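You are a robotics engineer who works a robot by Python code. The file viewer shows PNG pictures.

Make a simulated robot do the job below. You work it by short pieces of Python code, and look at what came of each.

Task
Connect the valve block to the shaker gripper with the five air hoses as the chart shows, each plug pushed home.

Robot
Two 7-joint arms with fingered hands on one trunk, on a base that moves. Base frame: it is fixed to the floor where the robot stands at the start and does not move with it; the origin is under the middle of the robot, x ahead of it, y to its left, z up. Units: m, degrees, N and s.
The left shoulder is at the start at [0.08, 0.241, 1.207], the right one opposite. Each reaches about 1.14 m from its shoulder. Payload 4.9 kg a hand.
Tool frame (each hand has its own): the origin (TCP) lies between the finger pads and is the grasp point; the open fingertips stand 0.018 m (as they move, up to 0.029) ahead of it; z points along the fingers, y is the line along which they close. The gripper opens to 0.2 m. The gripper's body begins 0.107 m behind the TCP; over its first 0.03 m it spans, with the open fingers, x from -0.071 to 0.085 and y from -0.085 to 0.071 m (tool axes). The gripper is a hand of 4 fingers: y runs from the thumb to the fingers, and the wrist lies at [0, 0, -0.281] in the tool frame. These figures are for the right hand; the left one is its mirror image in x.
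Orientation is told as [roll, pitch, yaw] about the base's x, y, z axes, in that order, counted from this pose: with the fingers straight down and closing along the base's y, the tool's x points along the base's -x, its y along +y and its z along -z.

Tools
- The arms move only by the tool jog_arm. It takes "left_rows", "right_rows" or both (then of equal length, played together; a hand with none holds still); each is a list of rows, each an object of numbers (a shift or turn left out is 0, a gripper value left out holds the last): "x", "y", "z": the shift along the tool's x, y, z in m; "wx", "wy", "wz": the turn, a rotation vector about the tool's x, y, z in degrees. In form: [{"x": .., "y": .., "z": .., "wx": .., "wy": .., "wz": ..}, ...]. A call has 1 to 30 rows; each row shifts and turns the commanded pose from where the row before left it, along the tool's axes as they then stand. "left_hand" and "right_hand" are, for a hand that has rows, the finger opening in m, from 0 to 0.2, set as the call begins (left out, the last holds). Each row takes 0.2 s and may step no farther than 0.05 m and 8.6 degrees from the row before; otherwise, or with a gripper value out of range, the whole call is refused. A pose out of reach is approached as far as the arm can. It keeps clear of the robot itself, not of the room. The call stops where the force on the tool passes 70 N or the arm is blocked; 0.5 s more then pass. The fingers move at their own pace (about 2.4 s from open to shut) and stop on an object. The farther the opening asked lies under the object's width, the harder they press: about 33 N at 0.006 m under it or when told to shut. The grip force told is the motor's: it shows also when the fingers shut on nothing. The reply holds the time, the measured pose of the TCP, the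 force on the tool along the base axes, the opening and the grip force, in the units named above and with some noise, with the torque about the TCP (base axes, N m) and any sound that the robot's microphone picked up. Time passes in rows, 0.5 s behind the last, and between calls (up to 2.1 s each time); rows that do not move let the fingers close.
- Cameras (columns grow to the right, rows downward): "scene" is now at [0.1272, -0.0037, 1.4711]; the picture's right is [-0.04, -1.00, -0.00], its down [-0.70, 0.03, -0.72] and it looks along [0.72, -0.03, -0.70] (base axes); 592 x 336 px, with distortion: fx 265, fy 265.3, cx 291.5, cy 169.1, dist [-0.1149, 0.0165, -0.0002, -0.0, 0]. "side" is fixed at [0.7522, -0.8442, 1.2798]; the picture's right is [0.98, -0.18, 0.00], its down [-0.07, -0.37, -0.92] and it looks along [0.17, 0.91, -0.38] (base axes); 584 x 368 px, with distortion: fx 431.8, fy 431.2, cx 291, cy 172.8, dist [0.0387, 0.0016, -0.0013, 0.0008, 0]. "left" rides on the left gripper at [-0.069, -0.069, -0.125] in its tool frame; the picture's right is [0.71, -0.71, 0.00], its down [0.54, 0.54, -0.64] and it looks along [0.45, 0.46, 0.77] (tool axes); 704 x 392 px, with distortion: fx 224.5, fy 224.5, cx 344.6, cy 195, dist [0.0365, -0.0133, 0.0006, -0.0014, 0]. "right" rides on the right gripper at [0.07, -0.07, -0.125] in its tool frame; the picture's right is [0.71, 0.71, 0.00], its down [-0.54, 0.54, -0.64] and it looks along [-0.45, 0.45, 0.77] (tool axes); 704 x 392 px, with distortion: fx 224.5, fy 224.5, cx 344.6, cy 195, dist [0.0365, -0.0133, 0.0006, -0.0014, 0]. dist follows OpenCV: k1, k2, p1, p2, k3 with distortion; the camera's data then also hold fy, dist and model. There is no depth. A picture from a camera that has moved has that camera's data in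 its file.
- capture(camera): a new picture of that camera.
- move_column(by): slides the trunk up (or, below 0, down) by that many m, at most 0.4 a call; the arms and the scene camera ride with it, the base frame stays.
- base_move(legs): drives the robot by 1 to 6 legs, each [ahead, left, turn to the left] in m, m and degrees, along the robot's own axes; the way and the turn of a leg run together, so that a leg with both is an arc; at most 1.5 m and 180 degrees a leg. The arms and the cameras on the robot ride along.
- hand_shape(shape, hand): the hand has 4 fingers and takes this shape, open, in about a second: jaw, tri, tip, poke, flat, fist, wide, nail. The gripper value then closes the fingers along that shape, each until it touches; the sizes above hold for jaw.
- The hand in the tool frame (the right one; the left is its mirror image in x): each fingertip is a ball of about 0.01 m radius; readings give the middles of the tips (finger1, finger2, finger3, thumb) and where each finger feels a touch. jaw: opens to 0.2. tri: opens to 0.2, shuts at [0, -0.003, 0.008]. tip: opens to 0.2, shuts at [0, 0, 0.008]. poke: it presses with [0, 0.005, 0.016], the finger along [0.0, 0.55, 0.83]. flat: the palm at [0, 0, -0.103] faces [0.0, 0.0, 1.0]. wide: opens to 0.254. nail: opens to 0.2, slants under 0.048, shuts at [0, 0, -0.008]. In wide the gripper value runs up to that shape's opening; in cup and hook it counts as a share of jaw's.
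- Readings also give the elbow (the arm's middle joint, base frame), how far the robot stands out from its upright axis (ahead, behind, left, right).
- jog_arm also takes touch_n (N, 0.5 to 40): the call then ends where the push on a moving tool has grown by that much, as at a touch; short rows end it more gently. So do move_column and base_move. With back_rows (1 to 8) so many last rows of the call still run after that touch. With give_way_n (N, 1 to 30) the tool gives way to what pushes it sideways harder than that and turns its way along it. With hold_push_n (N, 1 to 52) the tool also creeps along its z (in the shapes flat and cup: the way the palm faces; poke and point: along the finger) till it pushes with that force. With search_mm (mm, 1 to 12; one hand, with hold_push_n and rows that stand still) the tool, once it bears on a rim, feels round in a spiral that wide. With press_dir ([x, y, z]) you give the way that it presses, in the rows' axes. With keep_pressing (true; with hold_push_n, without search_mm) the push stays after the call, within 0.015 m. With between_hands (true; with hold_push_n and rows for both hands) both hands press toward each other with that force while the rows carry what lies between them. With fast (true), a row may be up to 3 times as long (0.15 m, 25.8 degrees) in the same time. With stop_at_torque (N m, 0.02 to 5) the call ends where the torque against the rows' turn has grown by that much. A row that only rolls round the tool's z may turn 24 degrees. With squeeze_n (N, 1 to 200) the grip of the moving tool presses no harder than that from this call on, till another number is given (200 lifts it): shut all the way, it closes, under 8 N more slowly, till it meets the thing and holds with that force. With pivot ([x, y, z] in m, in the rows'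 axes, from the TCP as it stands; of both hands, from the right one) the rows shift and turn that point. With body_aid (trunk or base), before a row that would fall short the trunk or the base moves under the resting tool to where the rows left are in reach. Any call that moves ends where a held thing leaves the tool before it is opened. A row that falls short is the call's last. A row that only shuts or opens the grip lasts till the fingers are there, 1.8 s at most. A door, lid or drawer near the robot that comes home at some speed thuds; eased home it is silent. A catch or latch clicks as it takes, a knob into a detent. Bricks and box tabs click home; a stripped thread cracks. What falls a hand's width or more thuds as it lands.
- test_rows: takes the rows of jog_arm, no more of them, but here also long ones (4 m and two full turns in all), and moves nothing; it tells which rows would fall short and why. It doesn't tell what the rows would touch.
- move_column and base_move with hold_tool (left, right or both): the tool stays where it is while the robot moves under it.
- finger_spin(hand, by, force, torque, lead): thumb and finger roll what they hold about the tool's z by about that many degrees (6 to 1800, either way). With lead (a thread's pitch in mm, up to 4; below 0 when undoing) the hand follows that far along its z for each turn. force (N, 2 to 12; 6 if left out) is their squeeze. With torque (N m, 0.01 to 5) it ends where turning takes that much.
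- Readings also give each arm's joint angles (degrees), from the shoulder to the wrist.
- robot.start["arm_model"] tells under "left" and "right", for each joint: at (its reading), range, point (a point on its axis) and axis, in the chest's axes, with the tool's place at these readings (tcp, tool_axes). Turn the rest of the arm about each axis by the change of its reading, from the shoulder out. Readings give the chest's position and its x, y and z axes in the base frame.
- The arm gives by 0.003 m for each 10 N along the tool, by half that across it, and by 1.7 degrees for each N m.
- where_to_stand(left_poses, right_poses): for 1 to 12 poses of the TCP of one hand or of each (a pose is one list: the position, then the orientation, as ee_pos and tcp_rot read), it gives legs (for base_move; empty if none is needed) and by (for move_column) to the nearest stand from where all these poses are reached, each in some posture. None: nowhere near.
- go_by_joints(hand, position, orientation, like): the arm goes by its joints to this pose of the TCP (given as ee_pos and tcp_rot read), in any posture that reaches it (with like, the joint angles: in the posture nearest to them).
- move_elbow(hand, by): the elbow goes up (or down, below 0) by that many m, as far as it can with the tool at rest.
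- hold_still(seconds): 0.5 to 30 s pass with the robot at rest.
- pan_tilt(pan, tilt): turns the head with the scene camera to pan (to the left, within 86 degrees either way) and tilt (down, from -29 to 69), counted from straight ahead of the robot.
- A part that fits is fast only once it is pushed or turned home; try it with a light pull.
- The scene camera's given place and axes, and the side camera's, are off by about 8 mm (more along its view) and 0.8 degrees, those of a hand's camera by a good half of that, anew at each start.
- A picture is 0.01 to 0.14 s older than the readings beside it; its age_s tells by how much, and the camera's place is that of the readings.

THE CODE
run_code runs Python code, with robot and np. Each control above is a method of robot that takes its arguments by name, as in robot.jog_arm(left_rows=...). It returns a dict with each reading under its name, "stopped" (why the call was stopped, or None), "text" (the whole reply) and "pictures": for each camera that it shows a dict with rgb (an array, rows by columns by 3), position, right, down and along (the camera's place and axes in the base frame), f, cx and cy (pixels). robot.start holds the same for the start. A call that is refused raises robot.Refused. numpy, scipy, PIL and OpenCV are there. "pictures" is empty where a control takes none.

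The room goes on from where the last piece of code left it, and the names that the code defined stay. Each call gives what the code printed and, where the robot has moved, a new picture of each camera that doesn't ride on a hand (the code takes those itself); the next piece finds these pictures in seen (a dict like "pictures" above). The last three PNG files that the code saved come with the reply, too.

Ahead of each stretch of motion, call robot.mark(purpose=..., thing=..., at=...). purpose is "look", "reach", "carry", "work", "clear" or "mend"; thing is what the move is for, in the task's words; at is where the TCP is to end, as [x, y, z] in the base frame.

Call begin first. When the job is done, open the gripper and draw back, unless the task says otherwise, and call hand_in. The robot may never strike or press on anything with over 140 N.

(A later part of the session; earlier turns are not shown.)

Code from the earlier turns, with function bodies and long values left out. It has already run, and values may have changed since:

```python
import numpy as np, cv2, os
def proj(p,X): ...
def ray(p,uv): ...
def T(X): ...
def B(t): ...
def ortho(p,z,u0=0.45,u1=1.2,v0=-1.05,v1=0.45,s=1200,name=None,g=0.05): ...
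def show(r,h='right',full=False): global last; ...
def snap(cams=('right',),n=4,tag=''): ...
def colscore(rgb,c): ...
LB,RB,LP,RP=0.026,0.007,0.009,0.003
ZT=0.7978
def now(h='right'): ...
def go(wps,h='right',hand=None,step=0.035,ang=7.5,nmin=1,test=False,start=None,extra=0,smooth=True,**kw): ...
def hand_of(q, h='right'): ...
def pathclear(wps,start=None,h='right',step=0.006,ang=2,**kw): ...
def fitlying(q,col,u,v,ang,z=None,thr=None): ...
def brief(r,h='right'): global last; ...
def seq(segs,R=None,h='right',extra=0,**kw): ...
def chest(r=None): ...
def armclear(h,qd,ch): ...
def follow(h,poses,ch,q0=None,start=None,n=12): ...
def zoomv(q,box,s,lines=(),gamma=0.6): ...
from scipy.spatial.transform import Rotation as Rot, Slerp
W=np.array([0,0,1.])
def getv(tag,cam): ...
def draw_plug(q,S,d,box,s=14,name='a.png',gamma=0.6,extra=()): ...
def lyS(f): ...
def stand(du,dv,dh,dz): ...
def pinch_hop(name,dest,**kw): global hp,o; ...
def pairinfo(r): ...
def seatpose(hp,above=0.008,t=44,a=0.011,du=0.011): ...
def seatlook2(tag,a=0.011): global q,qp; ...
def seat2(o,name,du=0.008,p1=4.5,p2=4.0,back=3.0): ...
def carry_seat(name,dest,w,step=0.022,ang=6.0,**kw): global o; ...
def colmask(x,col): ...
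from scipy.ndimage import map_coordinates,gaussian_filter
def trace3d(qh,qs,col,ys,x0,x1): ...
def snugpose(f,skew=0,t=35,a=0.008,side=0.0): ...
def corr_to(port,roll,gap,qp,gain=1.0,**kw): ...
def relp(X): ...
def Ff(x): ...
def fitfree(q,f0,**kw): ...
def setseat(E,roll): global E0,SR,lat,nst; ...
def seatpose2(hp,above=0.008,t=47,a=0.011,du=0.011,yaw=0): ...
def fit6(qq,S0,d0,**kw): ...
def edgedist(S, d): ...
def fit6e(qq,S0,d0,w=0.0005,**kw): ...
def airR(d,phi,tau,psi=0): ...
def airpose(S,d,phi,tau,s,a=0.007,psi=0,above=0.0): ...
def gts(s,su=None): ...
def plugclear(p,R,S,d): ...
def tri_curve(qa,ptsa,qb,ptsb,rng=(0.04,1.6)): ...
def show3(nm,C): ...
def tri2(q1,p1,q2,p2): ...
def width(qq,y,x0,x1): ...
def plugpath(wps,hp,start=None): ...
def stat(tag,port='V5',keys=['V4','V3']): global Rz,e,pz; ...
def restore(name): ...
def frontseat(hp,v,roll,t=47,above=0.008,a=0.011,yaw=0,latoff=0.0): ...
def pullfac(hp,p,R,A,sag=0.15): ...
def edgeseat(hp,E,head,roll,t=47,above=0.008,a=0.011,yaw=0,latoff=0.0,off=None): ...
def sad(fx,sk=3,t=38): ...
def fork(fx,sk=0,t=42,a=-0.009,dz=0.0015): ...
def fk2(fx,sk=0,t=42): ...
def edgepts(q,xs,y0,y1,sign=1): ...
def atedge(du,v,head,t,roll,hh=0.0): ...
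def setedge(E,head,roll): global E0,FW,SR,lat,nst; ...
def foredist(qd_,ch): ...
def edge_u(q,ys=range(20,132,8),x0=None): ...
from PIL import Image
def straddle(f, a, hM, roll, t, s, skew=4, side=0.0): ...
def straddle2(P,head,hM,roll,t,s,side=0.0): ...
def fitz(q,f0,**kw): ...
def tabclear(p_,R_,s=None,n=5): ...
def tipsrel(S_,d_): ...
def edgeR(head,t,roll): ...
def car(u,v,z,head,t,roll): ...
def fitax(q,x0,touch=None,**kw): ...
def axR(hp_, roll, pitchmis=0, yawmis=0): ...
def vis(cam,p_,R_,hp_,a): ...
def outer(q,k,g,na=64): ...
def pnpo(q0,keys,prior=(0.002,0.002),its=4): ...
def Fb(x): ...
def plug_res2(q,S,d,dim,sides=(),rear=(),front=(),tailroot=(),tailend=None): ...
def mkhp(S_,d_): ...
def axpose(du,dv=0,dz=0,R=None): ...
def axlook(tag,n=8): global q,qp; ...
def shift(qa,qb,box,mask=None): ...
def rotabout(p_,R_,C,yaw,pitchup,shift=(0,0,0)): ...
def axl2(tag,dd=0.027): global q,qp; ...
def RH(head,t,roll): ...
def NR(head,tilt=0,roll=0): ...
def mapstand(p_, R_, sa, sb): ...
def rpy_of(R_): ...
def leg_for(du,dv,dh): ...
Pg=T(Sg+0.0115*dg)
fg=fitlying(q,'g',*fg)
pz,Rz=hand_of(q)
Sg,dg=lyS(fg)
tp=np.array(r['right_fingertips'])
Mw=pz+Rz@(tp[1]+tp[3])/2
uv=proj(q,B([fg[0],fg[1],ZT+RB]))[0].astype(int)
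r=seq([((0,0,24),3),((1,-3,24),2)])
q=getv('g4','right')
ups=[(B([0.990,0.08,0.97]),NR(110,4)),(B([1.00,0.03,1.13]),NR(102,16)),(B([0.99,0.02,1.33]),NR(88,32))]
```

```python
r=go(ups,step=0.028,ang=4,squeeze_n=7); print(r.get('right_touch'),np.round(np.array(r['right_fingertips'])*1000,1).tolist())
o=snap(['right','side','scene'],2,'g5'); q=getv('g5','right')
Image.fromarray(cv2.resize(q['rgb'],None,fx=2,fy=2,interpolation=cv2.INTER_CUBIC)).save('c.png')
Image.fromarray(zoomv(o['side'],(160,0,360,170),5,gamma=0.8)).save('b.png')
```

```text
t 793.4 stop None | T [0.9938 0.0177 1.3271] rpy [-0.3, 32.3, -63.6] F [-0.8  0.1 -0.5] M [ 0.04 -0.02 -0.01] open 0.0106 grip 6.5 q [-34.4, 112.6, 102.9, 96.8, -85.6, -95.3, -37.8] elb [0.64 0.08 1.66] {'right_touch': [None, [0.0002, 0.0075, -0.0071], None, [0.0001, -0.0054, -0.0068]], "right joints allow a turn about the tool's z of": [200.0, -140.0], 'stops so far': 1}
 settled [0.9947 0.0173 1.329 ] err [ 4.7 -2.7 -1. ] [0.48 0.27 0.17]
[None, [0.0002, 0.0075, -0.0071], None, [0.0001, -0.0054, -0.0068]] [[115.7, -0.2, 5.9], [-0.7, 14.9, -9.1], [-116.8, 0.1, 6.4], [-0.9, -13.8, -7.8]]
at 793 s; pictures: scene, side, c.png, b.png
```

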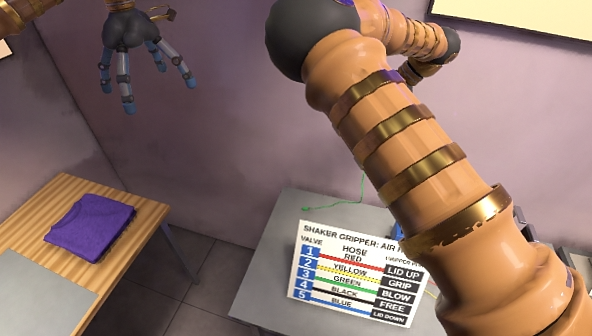

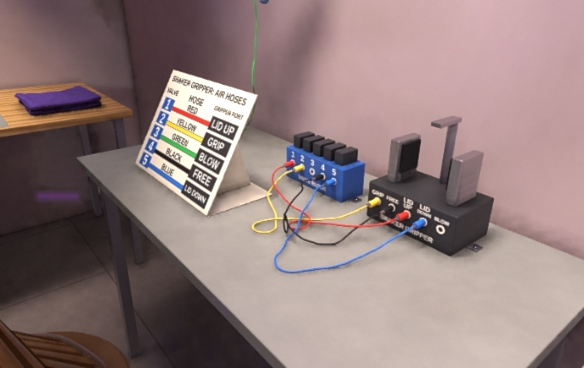

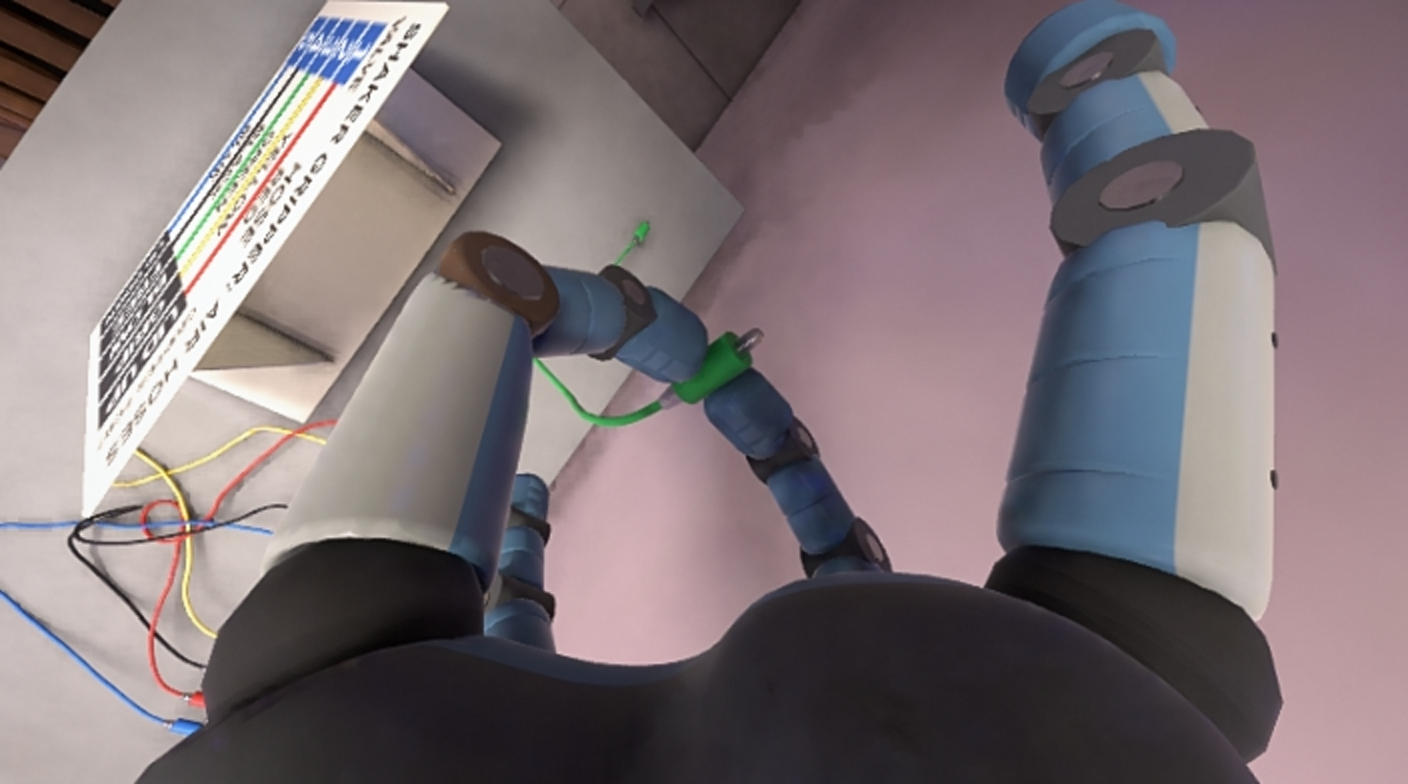

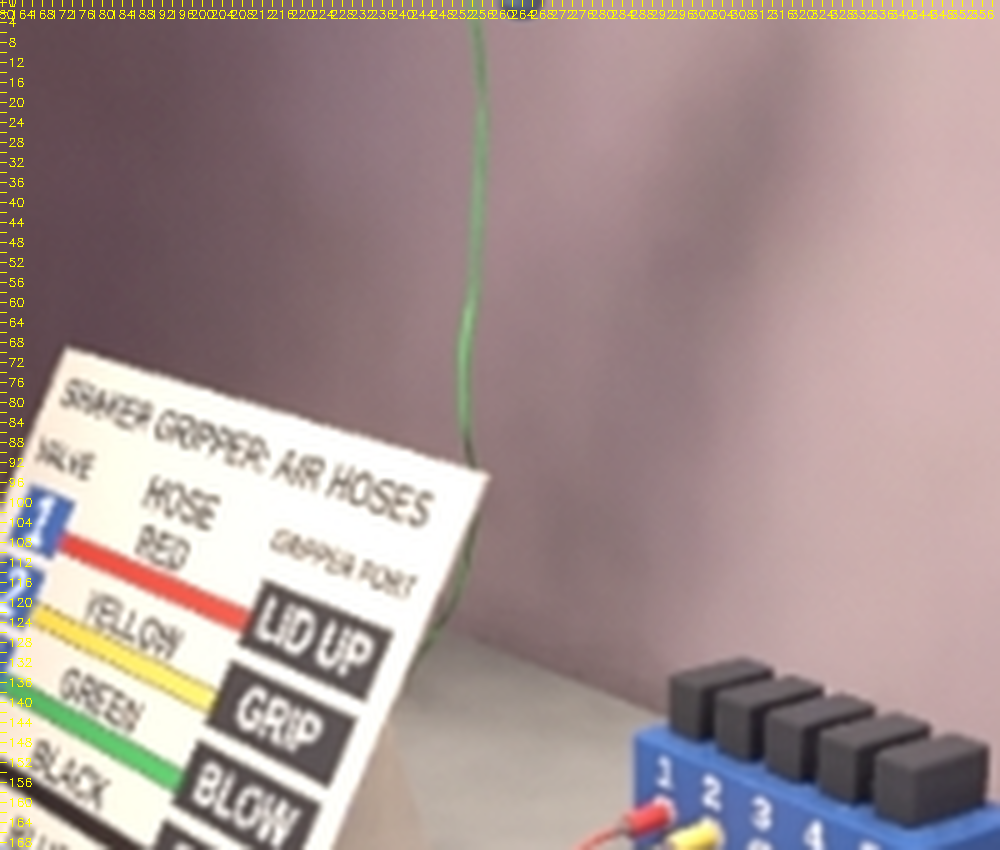

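```python
r=robot.move_column(by=0.31); show(r,'right'); print(r['trunk travel left (down, up)'])
o=snap(['right','side','scene'],1,'g6'); q=getv('g6','right')
Image.fromarray(cv2.resize(q['rgb'],None,fx=2,fy=2,interpolation=cv2.INTER_CUBIC)).save('c.png')
Image.fromarray(zoomv(o['side'],(160,0,360,170),5,gamma=0.8)).save('b.png')
```

```text
t 797.6 stop None | T [0.9954 0.0178 1.637 ] rpy [-0.3, 32.2, -63.5] F [-0.3 -0.4 -1.1] M [ 0.01 -0.   -0.03] open 0.0106 grip 7.0 q [-34.4, 113.1, 103.0, 97.0, -86.1, -95.2, -37.9] elb [0.64 0.08 1.97] {'right_touch': [None, [-0.0004, 0.008, -0.0064], None, [0.0005, -0.0056, -0.007]], 'stops so far': 1}
[-0.82, 0.02]
at 798 s; pictures: scene, side, c.png, b.png
```

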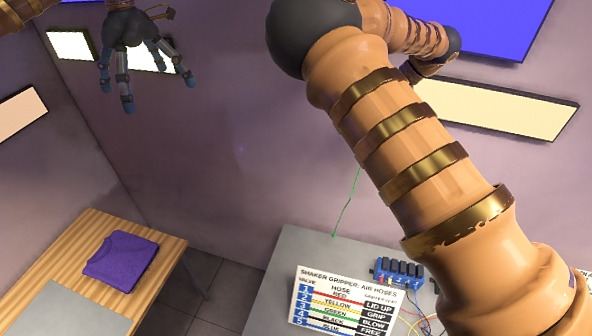

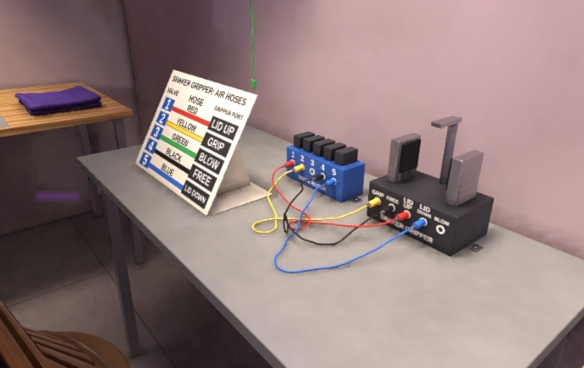

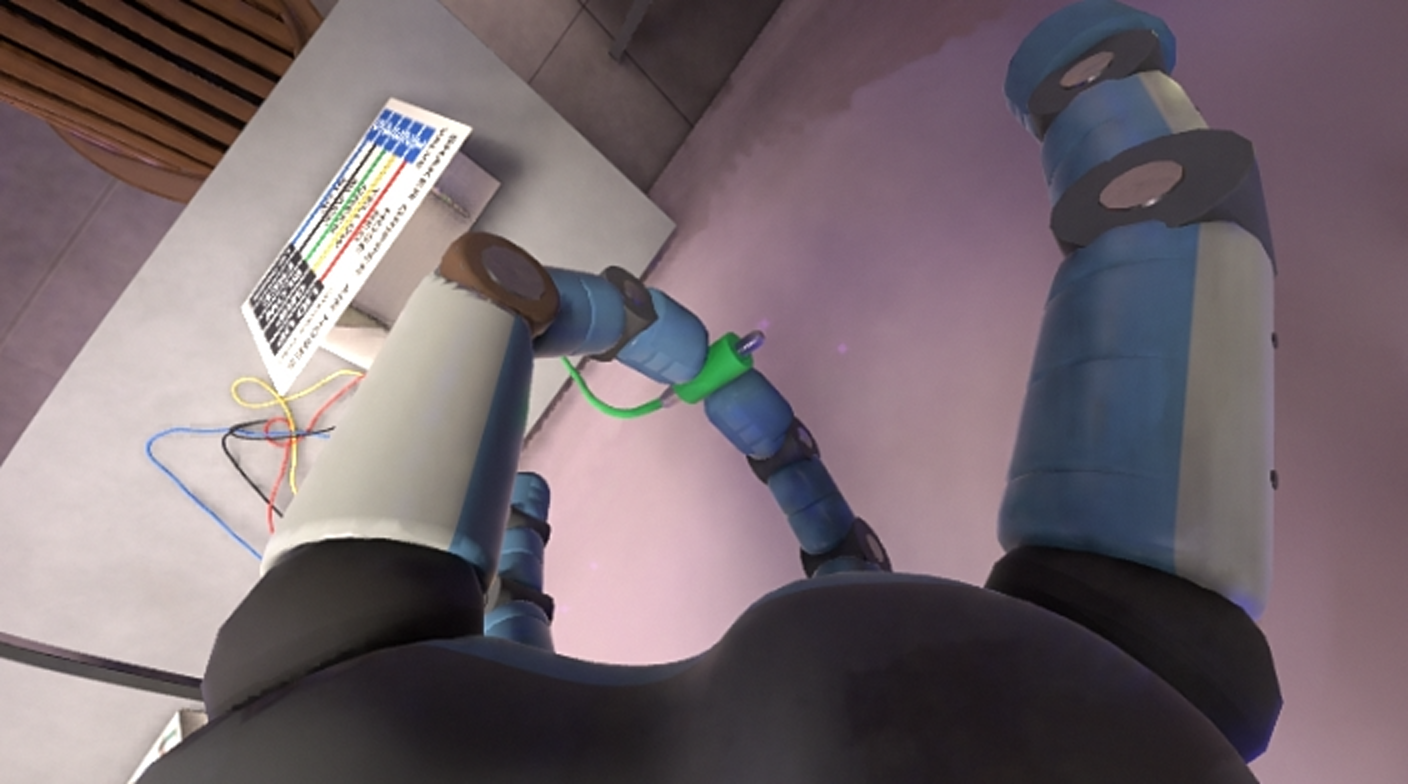

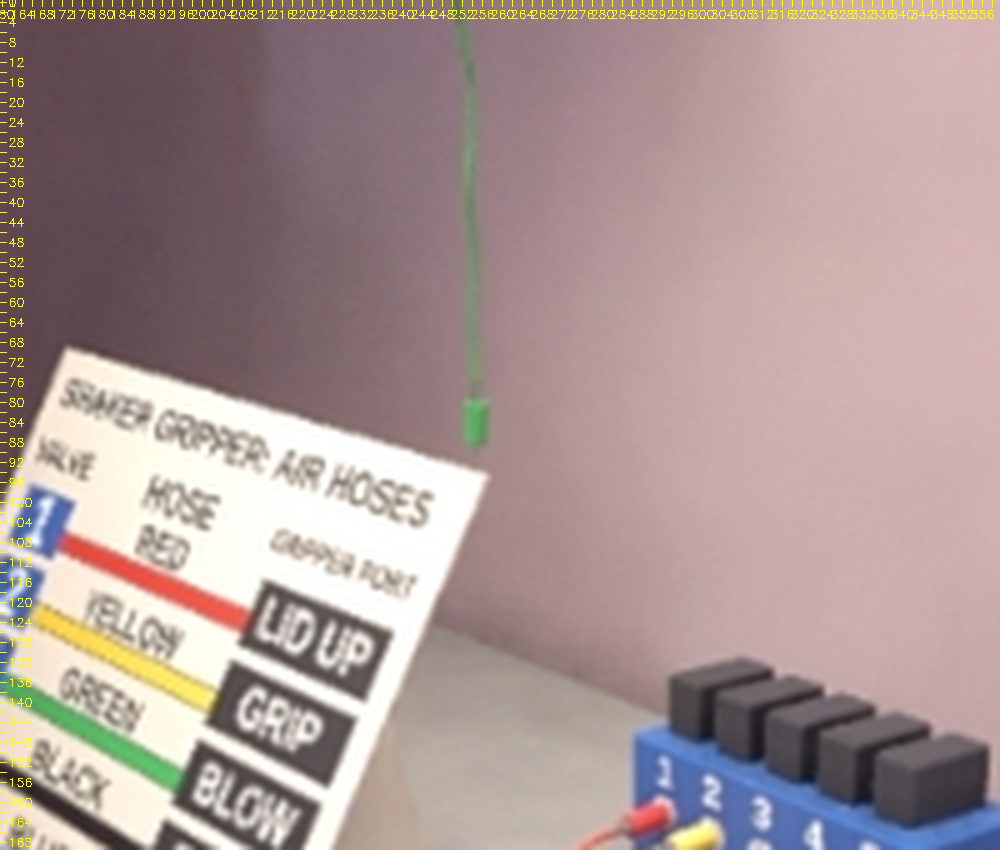

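```python
qs=getv('g6','side'); qsc=getv('g6','scene')
def tri(A,pa,Bq,pb):
    M=np.zeros((3,3)); b=np.zeros(3)
    for c,px in ((A,pa),(Bq,pb)):
        d=ray(c,px); d=d/np.linalg.norm(d); P=np.eye(3)-np.outer(d,d); M+=P; b+=P@c['position']
    return np.linalg.solve(M,b)
gAh=tri(qs,(254.6,84),qsc,(332.5,236)); p1,R1=now('right'); print('gA hanging',np.round(T(gAh),3),'rel TCP',np.round(T(gAh-p1),3))
ch0=chest(last); bxy=np.r_[last['robot x, y, heading'][:2],0.0]; print(T(bxy),last['robot x, y, heading'],T(ch0[0]))
HANG=p1[2]-gAh[2]+0.022
qn=np.array(last['right_joint angles'],float)
for SB in [(-0.04,-0.32,-19.5,0),(-0.10,-0.32,-19.5,0),(-0.14,-0.28,-19.5,0),(-0.14,-0.24,-30,0)]:
    chB=stand(*SB); top=mapstand(p1,R1,(0,0,0,0),SB); print(SB,'top',np.round(T(top[0]),3))
    z0=ZT+HANG
    lay=[(B([0.70,-0.64,z0+0.09]),NR(68,32,0)),(B([0.585,-0.665,z0]),NR(70,32,-8)),(B([0.59,-0.56,z0-0.11]),NR(75,30,-10)),(B([0.60,-0.36,z0-0.32]),NR(85,24,-10)),(B([0.58,-0.18,z0-0.53]),NR(90,12,-5)),(B([0.556,-0.07,0.803]),NR(90,0,0))]
    for o_ in follow('right',lay,chB,q0=qn,start=top): print('   ',o_)
```

```text
gA hanging [1.015 0.015 1.011] rel TCP [ 0.02  -0.003 -0.627]
[ 0.2094 -0.0351  0.    ] [0.2009, 0.0687, 47.9] [ 0.2157 -0.0287  1.7998]
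(-0.04, -0.32, -19.5, 0) top [ 0.928 -0.567  1.638]
    (np.float64(0.0), 11, [-32, 110, 106, 131, -87, -96, -74], [(464, 'wall', 'upper'), (793, 'lid', 'fore')], array([ 0.63, -0.4 ,  1.94]))
    (np.float64(0.0), 3, [-22, 100, 117, 144, -74, -99, -106], [(418, 'wall', 'upper'), (751, 'chart', 'fore')], array([ 0.68, -0.46,  1.86]))
    (np.float64(0.0), 2, [-34, 95, 137, 142, -50, -91, -105], [(456, 'wall', 'upper'), (646, 'chart', 'fore')], array([ 0.64, -0.37,  1.81]))
    (np.float64(0.0), 1, [-72, 76, 146, 116, -23, -71, -75], [(396, 'chart', 'fore'), (435, 'gusset-0.2', 'fore')], array([ 0.4 , -0.19,  1.66]))
    (np.float64(0.1), 1, [-78, 61, 146, 66, -48, -31, -36], [(235, 'chart', 'fore'), (239, 'gusset-0.2', 'fore')], array([ 0.35, -0.23,  1.55]))
    (np.float64(570.3), 1, [-65, 27, 146, 3, -150, -63, 102], [(204, 'table', 'fore'), (275, 'chart', 'fore')], array([ 0.34, -0.45,  1.38]))
(-0.1, -0.32, -19.5, 0) top [ 0.868 -0.567  1.638]
    (np.float64(0.0), 11, [-32, 109, 107, 122, -85, -95, -66], [(473, 'wall', 'fore'), (793, 'lid', 'fore')], array([ 0.58, -0.4 ,  1.94]))
    (np.float64(0.0), 9, [-25, 101, 116, 138, -73, -97, -96], [(487, 'wall', 'upper'), (762, 'chart', 'fore')], array([ 0.61, -0.44,  1.87]))
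    (np.float64(0.0), 9, [-36, 96, 132, 136, -52, -88, -96], [(525, 'wall', 'upper'), (652, 'chart', 'fore')], array([ 0.57, -0.35,  1.82]))
    (np.float64(0.0), 2, [-62, 79, 145, 110, -31, -66, -78], [(396, 'chart', 'fore'), (435, 'gusset-0.2', 'fore')], array([ 0.41, -0.22,  1.68]))
    (np.float64(0.1), 2, [-68, 61, 145, 58, -60, -29, -31], [(235, 'chart', 'fore'), (239, 'gusset-0.2', 'fore')], array([ 0.35, -0.25,  1.55]))
    (np.float64(997.6), 1, [-43, 8, 146, 3, -152, -75, 124], [(250, 'table', 'fore'), (428, 'chart', 'fore')], array([ 0.23, -0.59,  1.35]))
(-0.14, -0.28, -19.5, 0) top [ 0.828 -0.527  1.638]
    (np.float64(0.0), 11, [-26, 108, 107, 113, -85, -96, -63], [(473, 'wall', 'fore'), (793, 'lid', 'fore')], array([ 0.56, -0.4 ,  1.92]))
    (np.float64(0.0), 17, [-21, 101, 115, 130, -75, -96, -92], [(517, 'wall', 'upper'), (765, 'chart', 'fore')], array([ 0.58, -0.43,  1.87]))
    (np.float64(0.0), 17, [-32, 95, 129, 129, -57, -88, -93], [(545, 'wall', 'upper'), (653, 'chart', 'fore')], array([ 0.55, -0.35,  1.81]))
    (np.float64(0.0), 4, [-54, 80, 143, 106, -37, -66, -81], [(396, 'chart', 'fore'), (435, 'gusset-0.2', 'fore')], array([ 0.43, -0.22,  1.69]))
    (np.float64(0.1), 2, [-62, 60, 145, 57, -61, -30, -35], [(235, 'chart', 'fore'), (239, 'gusset-0.2', 'fore')], array([ 0.35, -0.24,  1.55]))
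    (np.float64(370.7), 1, [-43, 33, 146, 3, -163, -44, 62], [(226, 'table', 'fore'), (229, 'chart', 'fore')], array([ 0.33, -0.42,  1.41]))
(-0.14, -0.24, -30, 0) top [ 0.776 -0.622  1.638]
    (np.float64(0.1), 12, [-31, 107, 109, 104, -86, -96, -59], [(473, 'wall', 'fore'), (793, 'lid', 'fore')], array([ 0.52, -0.41,  1.92]))
    (np.float64(0.0), 17, [-28, 101, 115, 121, -76, -95, -87], [(555, 'wall', 'upper'), (772, 'chart', 'fore')], array([ 0.54, -0.42,  1.87]))
    (np.float64(0.2), 20, [-38, 95, 127, 122, -61, -86, -89], [(576, 'wall', 'upper'), (655, 'chart', 'fore')], array([ 0.52, -0.34,  1.81]))
    (np.float64(0.0), 5, [-57, 80, 142, 101, -42, -64, -81], [(396, 'chart', 'fore'), (435, 'gusset-0.2', 'fore')], array([ 0.42, -0.22,  1.69]))
    (np.float64(0.1), 3, [-65, 60, 144, 52, -67, -31, -34], [(235, 'chart', 'fore'), (239, 'gusset-0.2', 'fore')], array([ 0.34, -0.24,  1.54]))
    (np.float64(497.0), 1, [-51, 30, 146, 3, -157, -53, 76], [(219, 'table', 'fore'), (276, 'chart', 'fore')], array([ 0.27, -0.42,  1.39]))
at 800 s; pictures: none, as the robot has not moved
```

```python
lg=leg_for(-0.12,-0.29,-19.4); print(lg)
for s_ in np.linspace(0,1,6):
    a=np.radians(lg[2])*s_; hd=np.radians(last['robot x, y, heading'][2])+a/2; k=np.sinc(a/2/np.pi)
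    D=np.array([lg[0]*np.cos(hd)-lg[1]*np.sin(hd),lg[0]*np.sin(hd)+lg[1]*np.cos(hd),0])*k*s_; Q=Rot.from_rotvec(W*a).as_matrix()
    print(np.round(T(bxy+D+Q@(gAh-bxy)),3),np.round(T(bxy+D+Q@(np.array(last['left_ee_pos'])-bxy)),3))
r=robot.base_move(legs=[lg],touch_n=20); show(r,'right'); print(r['robot x, y, heading'],T(np.r_[r['robot x, y, heading'][:2],0]))
o=snap(['right','side','scene'],1,'g7'); q=getv('g7','right')
Image.fromarray(cv2.resize(q['rgb'],None,fx=2,fy=2,interpolation=cv2.INTER_CUBIC)).save('c.png')
```

```text
[-0.16841304422398642, -0.2666149219277769, -19.4]
[1.015 0.015 1.011] [0.816 0.538 1.767]
[ 1.001 -0.101  1.011] [0.837 0.435 1.767]
[ 0.979 -0.215  1.011] [0.851 0.33  1.767]
[ 0.949 -0.328  1.011] [0.859 0.225 1.767]
[ 0.911 -0.438  1.011] [0.859 0.119 1.767]
[ 0.866 -0.546  1.011] [0.852 0.014 1.767]
t 808.8 stop None | T [ 0.8456 -0.5382  1.6385] rpy [-0.3, 32.5, -83.0] F [ 0.5 -0.8 -1.2] M [0. 0. 0.] open 0.0106 grip 7.3 q [-34.5, 113.1, 102.9, 97.0, -86.1, -95.2, -37.9] elb [ 0.53 -0.36  1.97] {'right_touch': [None, [-0.0003, 0.0077, -0.0069], None, [-0.0005, -0.0055, -0.0064]], 'stops so far': 1}
[0.2338, -0.2465, 28.5] [ 0.0884 -0.328   0.    ]
at 809 s; pictures: scene, side, c.png
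```

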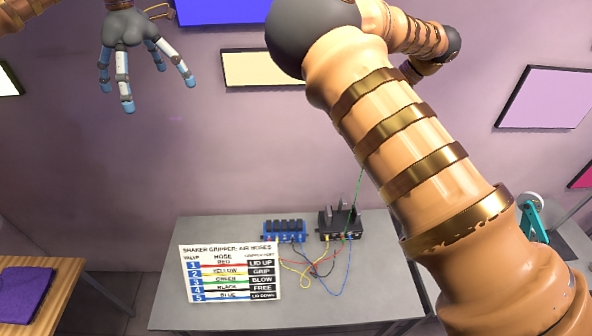

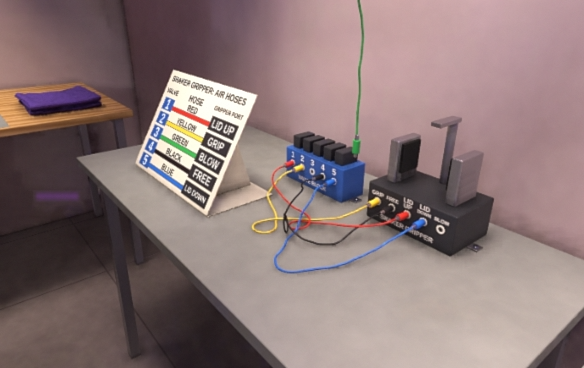

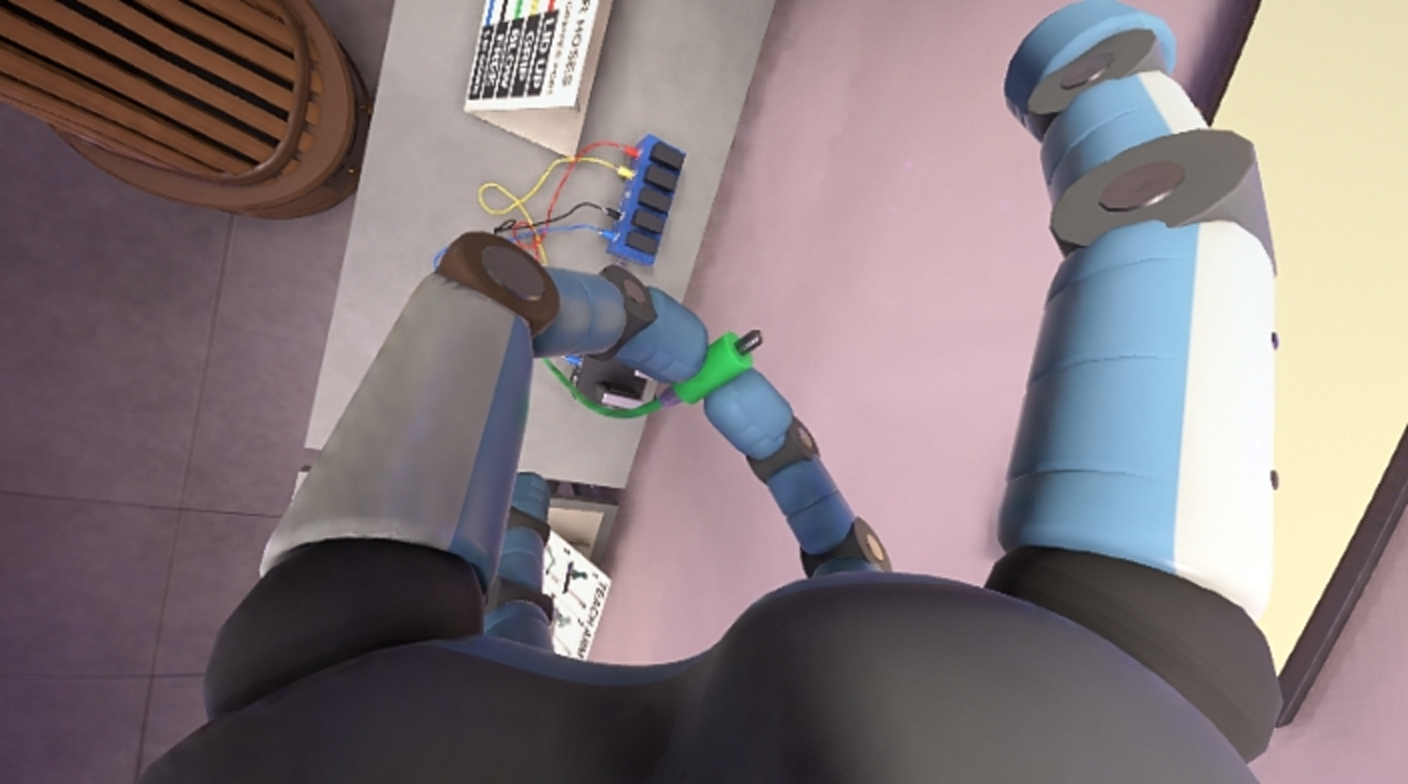

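```python
def greenblob(qq,near,rad=14):
    s_=colscore(qq['rgb'],'g'); m=np.clip((s_-0.10)/0.15,0,1); x0,y0=np.round(near).astype(int); H_,W_=m.shape
    g_=gaussian_filter(m,1.5); sub=g_[max(y0-rad,0):y0+rad,max(x0-rad,0):x0+rad]; iy,ix=np.unravel_index(sub.argmax(),sub.shape); iy+=max(y0-rad,0); ix+=max(x0-rad,0)
    yy,xx=np.mgrid[max(iy-6,0):min(iy+7,H_),max(ix-5,0):min(ix+6,W_)]; w_=np.maximum(g_[yy,xx]-0.6*g_[iy,ix],0); return (w_*xx).sum()/w_.sum(),(w_*yy).sum()/w_.sum()
def hangpos(tag):
    snap(['side','scene'],3,tag); qs=getv(tag,'side'); qc=getv(tag,'scene'); p1=now('right')[0]; g=p1+B([0.0,-0.02,-0.627])
    a=greenblob(qs,proj(qs,g)[0],25); b=greenblob(qc,proj(qc,g)[0],14); X=tri(qs,a,qc,b)
    print('px',np.round(a,1),np.round(b,1),'gA',np.round(T(X),3),'rel',np.round(T(X-p1),3),'resid',np.round(proj(qs,X)[0]-a,1),np.round(proj(qc,X)[0]-b,1)); return X
X=hangpos('g7b')
z0=ZT+HANG
lay=[(B([0.72,-0.63,z0+0.12]),NR(70,32,0)),(B([0.595,-0.69,z0+0.035]),NR(75,32,-5))]
go(lay,step=0.022,ang=4,test=True)
```

```text
px [353. 148.] [345.3 241.6] gA [ 0.823 -0.593  1.016] rel [-0.022 -0.055 -0.623] resid [ 0.6 -0.3] [-0.1  0.2]
17 every row is in reach
right fingertips at the last pose, as now bent (base frame): [[0.823, -0.226, 1.537], [0.866, -0.325, 1.489], [0.879, -0.415, 1.414], [0.838, -0.332, 1.487]]
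at 812 s; pictures: scene, side
```

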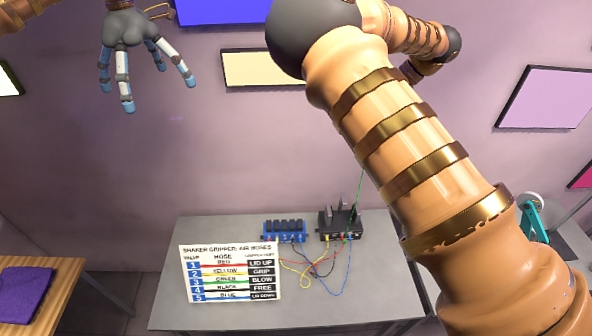

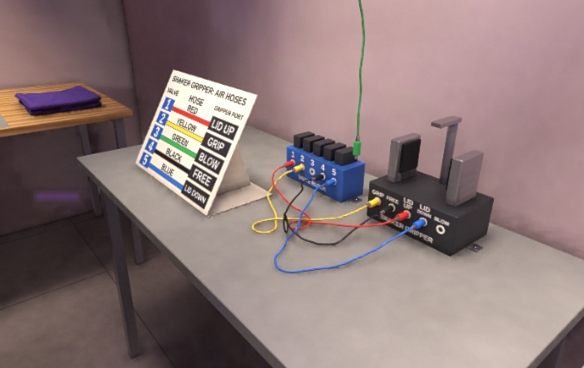

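```python
lay=[(B([0.72,-0.62,z0+0.12]),NR(70,32,0)),(B([0.61,-0.675,z0+0.04]),NR(75,32,-5)),(B([0.600,-0.680,z0-0.006]),NR(76,32,-6))]
r=go(lay,step=0.018,ang=4)
X=hangpos('g8'); qs=getv('g8','side'); uv=proj(qs,X)[0].astype(int)
Image.fromarray(zoomv(qs,(uv[0]-40,max(uv[1]-60,0),uv[0]+40,min(uv[1]+30,368)),9,gamma=0.8)).save('b.png')
```

```text
t 817.5 stop None | T [ 0.6013 -0.6795  1.4415] rpy [6.8, 31.9, -72.3] F [ 0.6 -0.2 -1. ] M [ 0.    0.01 -0.03] open 0.0105 grip 7.1 q [-19.9, 99.5, 114.2, 126.4, -79.0, -97.4, -94.1] elb [ 0.6  -0.45  1.86] {'right_touch': [None, [-0.0008, 0.0069, -0.0076], None, [-0.0004, -0.006, -0.0073]], "right joints allow a turn about the tool's z of": [260.0, -80.0], 'stops so far': 1}
 settled [ 0.6008 -0.6792  1.4417] err [0.8 0.8 1. ] [ 0.21  0.18 -0.21]
px [303.9 328.7] [375.9 308. ] gA [ 0.592 -0.725  0.817] rel [-0.008 -0.046 -0.625] resid [-1.3  0.7] [ 0.1 -0.5]
at 818 s; pictures: scene, side, b.png
```

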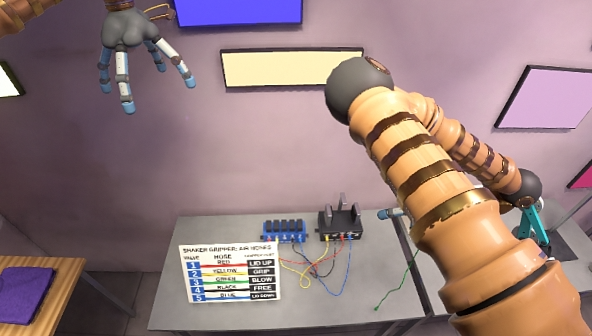

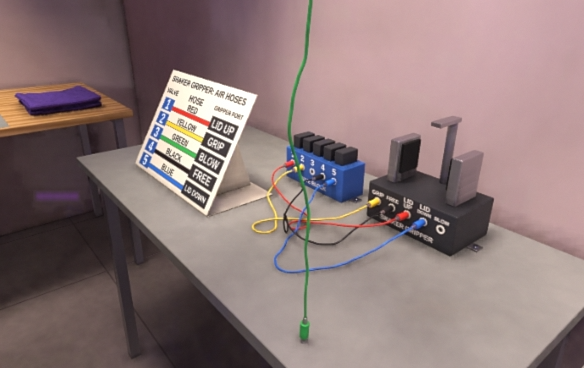

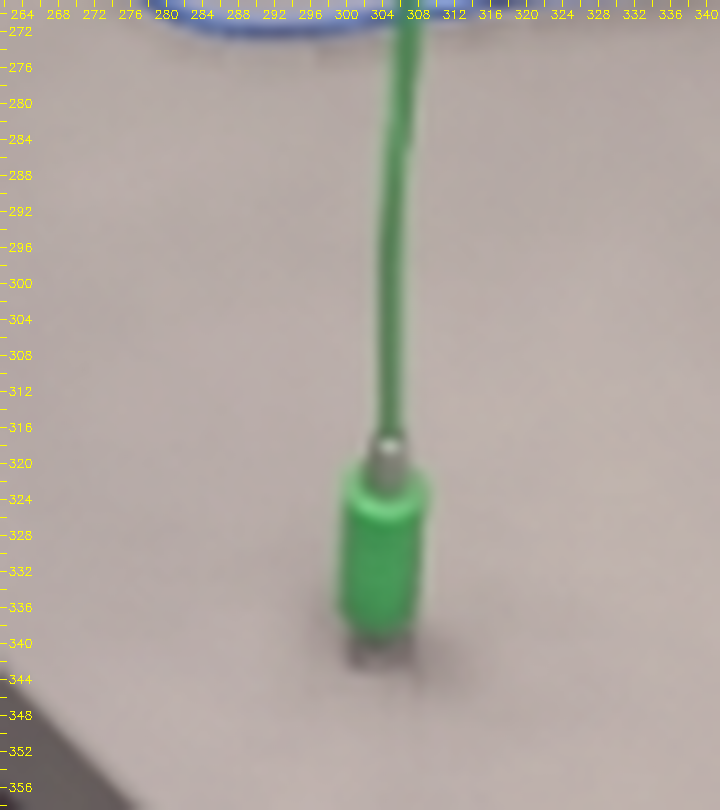

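```python
lay=[(B([0.578,-0.660,ZT+0.643]),NR(80,32,-8)),(B([0.572,-0.600,ZT+0.590]),NR(84,31,-9)),(B([0.574,-0.520,ZT+0.505]),NR(88,29,-10)),(B([0.588,-0.350,ZT+0.330]),NR(90,24,-10))]
print(follow('right',lay,chest(last))[-1]); go(lay,step=0.022,ang=4,test=True)
r=go(lay,step=0.022,ang=4)
o=snap(['side','scene'],3,'g9'); qs=getv('g9','side'); qc=getv('g9','scene')
Image.fromarray(np.hstack([ortho(qs,ZT+0.004,0.50,0.80,-0.82,-0.25,s=1400),ortho(qc,ZT+0.004,0.50,0.80,-0.82,-0.25,s=1400)])).save('a.png')
```

```text
(np.float64(0.0), 3, [-57, 79, 144, 108, -36, -67, -83], [(396, 'chart', 'fore'), (433, 'gusset-0.2', 'fore')], array([ 0.42, -0.21,  1.69]))
23 every row is in reach
right fingertips at the last pose, as now bent (base frame): [[0.626, 0.062, 1.166], [0.698, -0.027, 1.135], [0.742, -0.116, 1.073], [0.672, -0.04, 1.13]]
t 822.7 stop None | T [ 0.5881 -0.3504  1.1254] rpy [10.9, 23.5, -57.1] F [-0.7  0.4  0.1] M [ 0.    0.   -0.01] open 0.0105 grip 6.8 q [-67.7, 71.1, 136.5, 108.6, -30.5, -75.1, -71.8] elb [ 0.35 -0.19  1.63] {'right_touch': [None, [0.0005, 0.0083, -0.0074], None, [0.0002, -0.0059, -0.007]], "right joints allow a turn about the tool's z of": [260.0, -150.0], 'stops so far': 1}
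 settled [ 0.5872 -0.3528  1.1272] err [-0.8 -2.8 -0.6] [-0.14 -0.    0.08]
at 823 s; pictures: scene, side, a.png
```

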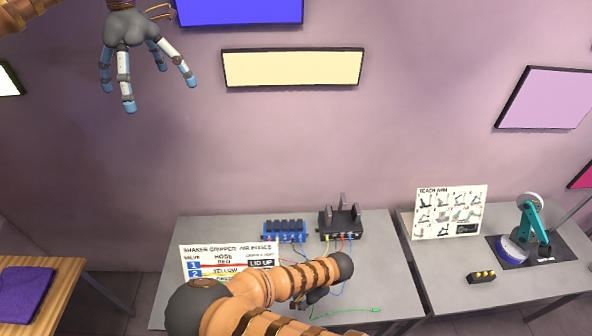

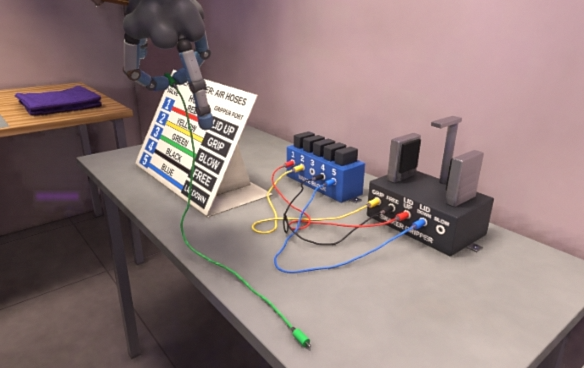

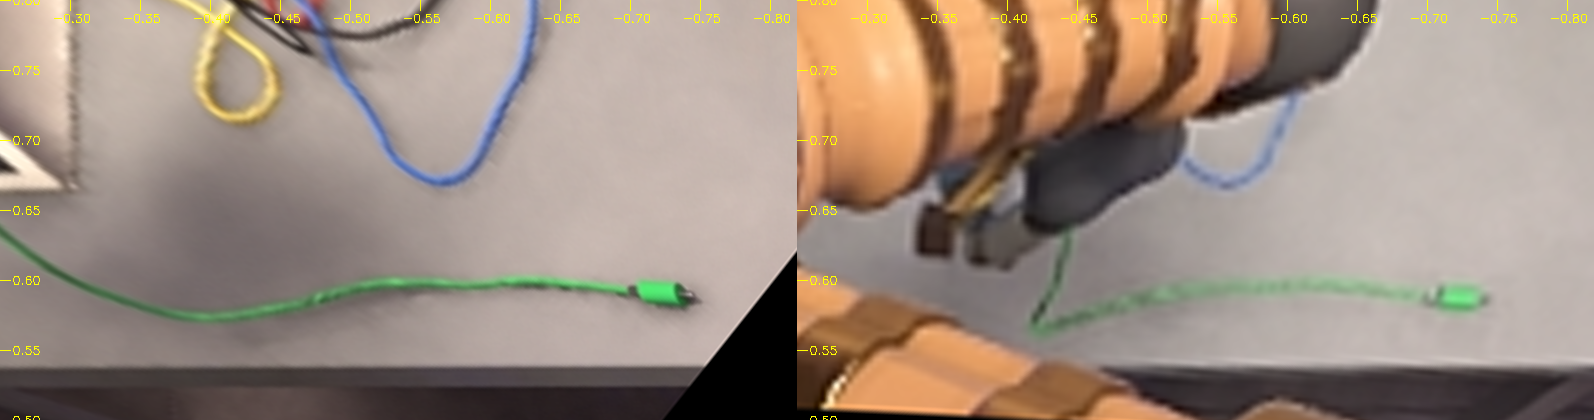

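```python
lay=[(B([0.592,-0.270,ZT+0.245]),NR(90,20,-8)),(B([0.585,-0.172,ZT+0.140]),NR(91,13,-5))]
go(lay,step=0.022,ang=4,test=True)
r=go(lay,step=0.022,ang=4)
r=robot.move_column(by=-0.33,hold_tool='right'); show(r,'right'); print(r['trunk travel left (down, up)'],T(r['left_ee_pos']))
o=snap(['side','scene','right'],3,'g10'); qs=getv('g10','side'); qc=getv('g10','scene'); q=getv('g10','right')
Image.fromarray(np.hstack([ortho(qs,ZT+0.004,0.50,0.80,-0.78,-0.05,s=1100),ortho(q,ZT+0.004,0.50,0.80,-0.60,0.10,s=1100)])).save('a.png')
Image.fromarray(cv2.resize(q['rgb'],None,fx=2,fy=2,interpolation=cv2.INTER_CUBIC)).save('c.png')
```

```text
13 every row is in reach
right fingertips at the last pose, as now bent (base frame): [[0.539, 0.227, 0.955], [0.61, 0.134, 0.945], [0.654, 0.033, 0.903], [0.586, 0.12, 0.942]]
t 826.8 stop None | T [ 0.5849 -0.1704  0.9342] rpy [5.4, 12.8, -59.5] F [ 0.2 -0.5  0.3] M [ 0.03  0.02 -0.01] open 0.0105 grip 7.1 q [-77.5, 52.9, 126.2, 61.6, -44.6, -43.6, -23.0] elb [ 0.27 -0.24  1.51] {'right_touch': [None, [0.0, 0.0074, -0.0067], None, [-0.0003, -0.0063, -0.0068]], "right joints allow a turn about the tool's z of": [210.0, -190.0], 'stops so far': 1}
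 settled [ 0.5853 -0.1712  0.9333] err [ 0.3  0.8 -4.5] [-0.16 -0.33 -0.12]
t 830.6 stop None | T [ 0.5855 -0.1712  0.9348] rpy [5.5, 13.0, -59.5] F [-0.4  0.3  0.1] M [-0.03  0.01 -0.01] open 0.0105 grip 6.9 q [-88.4, 72.3, 123.3, 97.3, -49.1, -62.0, -29.8] elb [ 0.21 -0.15  1.42] {'right_touch': [None, [0.0, 0.0076, -0.0059], None, [-0.0007, -0.0064, -0.0064]], 'right hand out of reach, approached as far as the arm can': 'row 1', 'stops so far': 1}
[-0.596, 0.244] [0.8495 0.011  1.5457]
at 831 s; pictures: scene, side, a.png, c.png
```

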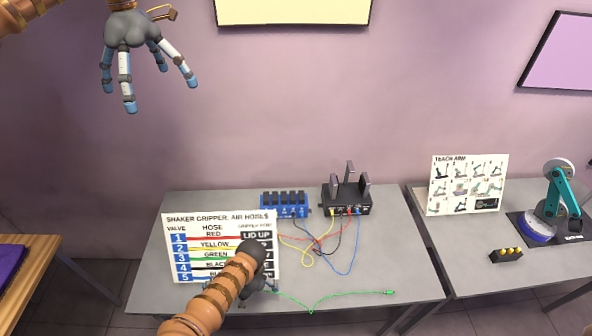

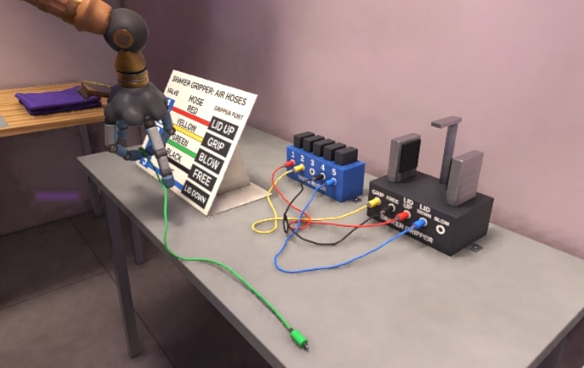

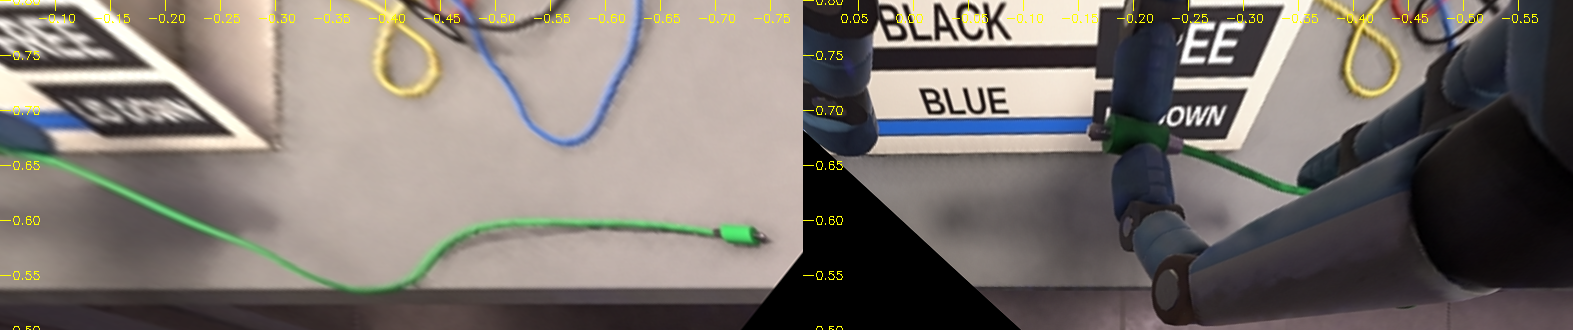

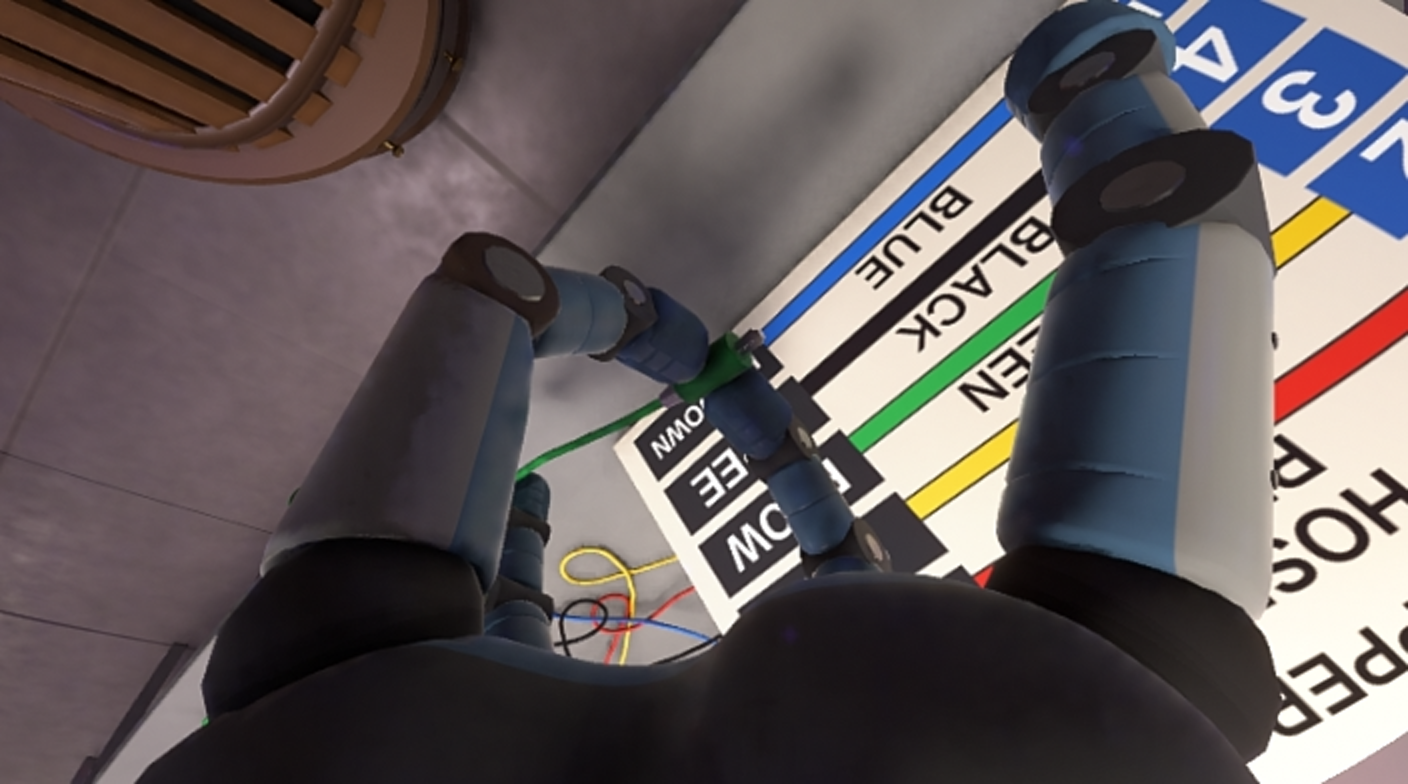

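```python
lay=[(B([0.588,-0.105,ZT+0.090]),NR(92,8,-3)),(B([0.576,-0.060,ZT+0.045]),NR(92,3,0)),(B([0.560,-0.040,ZT+0.020]),NR(92,0,0))]
print(pathclear(lay,shape='nail',r=0.0145)); print(follow('right',lay,chest(last))[-1]); go(lay,step=0.018,ang=4,test=True)
r=go(lay,step=0.018,ang=4)
o=snap(['side','scene','right'],3,'g11'); qs=getv('g11','side'); qc=getv('g11','scene'); q=getv('g11','right')
Image.fromarray(np.vstack([ortho(qs,ZT+0.004,0.50,0.70,-0.78,0.02,s=1600),ortho(qc,ZT+0.004,0.50,0.70,-0.78,0.02,s=1600)])).save('a.png')
Image.fromarray(ortho(q,ZT,0.50,0.66,-0.20,0.10,s=4000,g=0.02)).save('b.png')
```

```text
[(14.4, 'table', 'f+x2', 1.0), (50.1, 'chart', 'f+y0', 0.84), (60.0, 'foot', 'f+y1', 1.0), (72.8, 'gusset0.0', 'f+y0', 1.0), (73.7, 'gusset-0.2', 'f+y0', 0.35)]
(np.float64(0.1), 26, [-80, 61, 116, 50, -80, -53, 18], [(187, 'chart', 'fore'), (191, 'gusset-0.2', 'fore')], array([ 0.27, -0.19,  1.35]))
12 every row is in reach
right fingertips at the last pose, as now bent (base frame): [[0.452, 0.332, 0.811], [0.523, 0.239, 0.826], [0.57, 0.132, 0.811], [0.5, 0.225, 0.826]]
t 833.4 stop None | T [ 0.5593 -0.0389  0.8166] rpy [-0.4, -0.1, -59.2] F [ 0.1 -0.   2.4] M [-0.27 -0.02  0.02] open 0.0105 grip 6.8 q [-81.4, 61.4, 115.0, 51.9, -79.5, -54.2, 17.5] elb [ 0.26 -0.19  1.35] {'right_touch': [None, [-0.0002, 0.0084, -0.0061], None, [0.0, -0.0056, -0.0072]], "right joints allow a turn about the tool's z of": [150.0, -190.0], 'stops so far': 1}
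 settled [ 0.5579 -0.0399  0.8177] err [-2.1  0.1 -0.1] [-0.25  0.41  0.29]
at 833 s; pictures: scene, side, a.png, b.png
```

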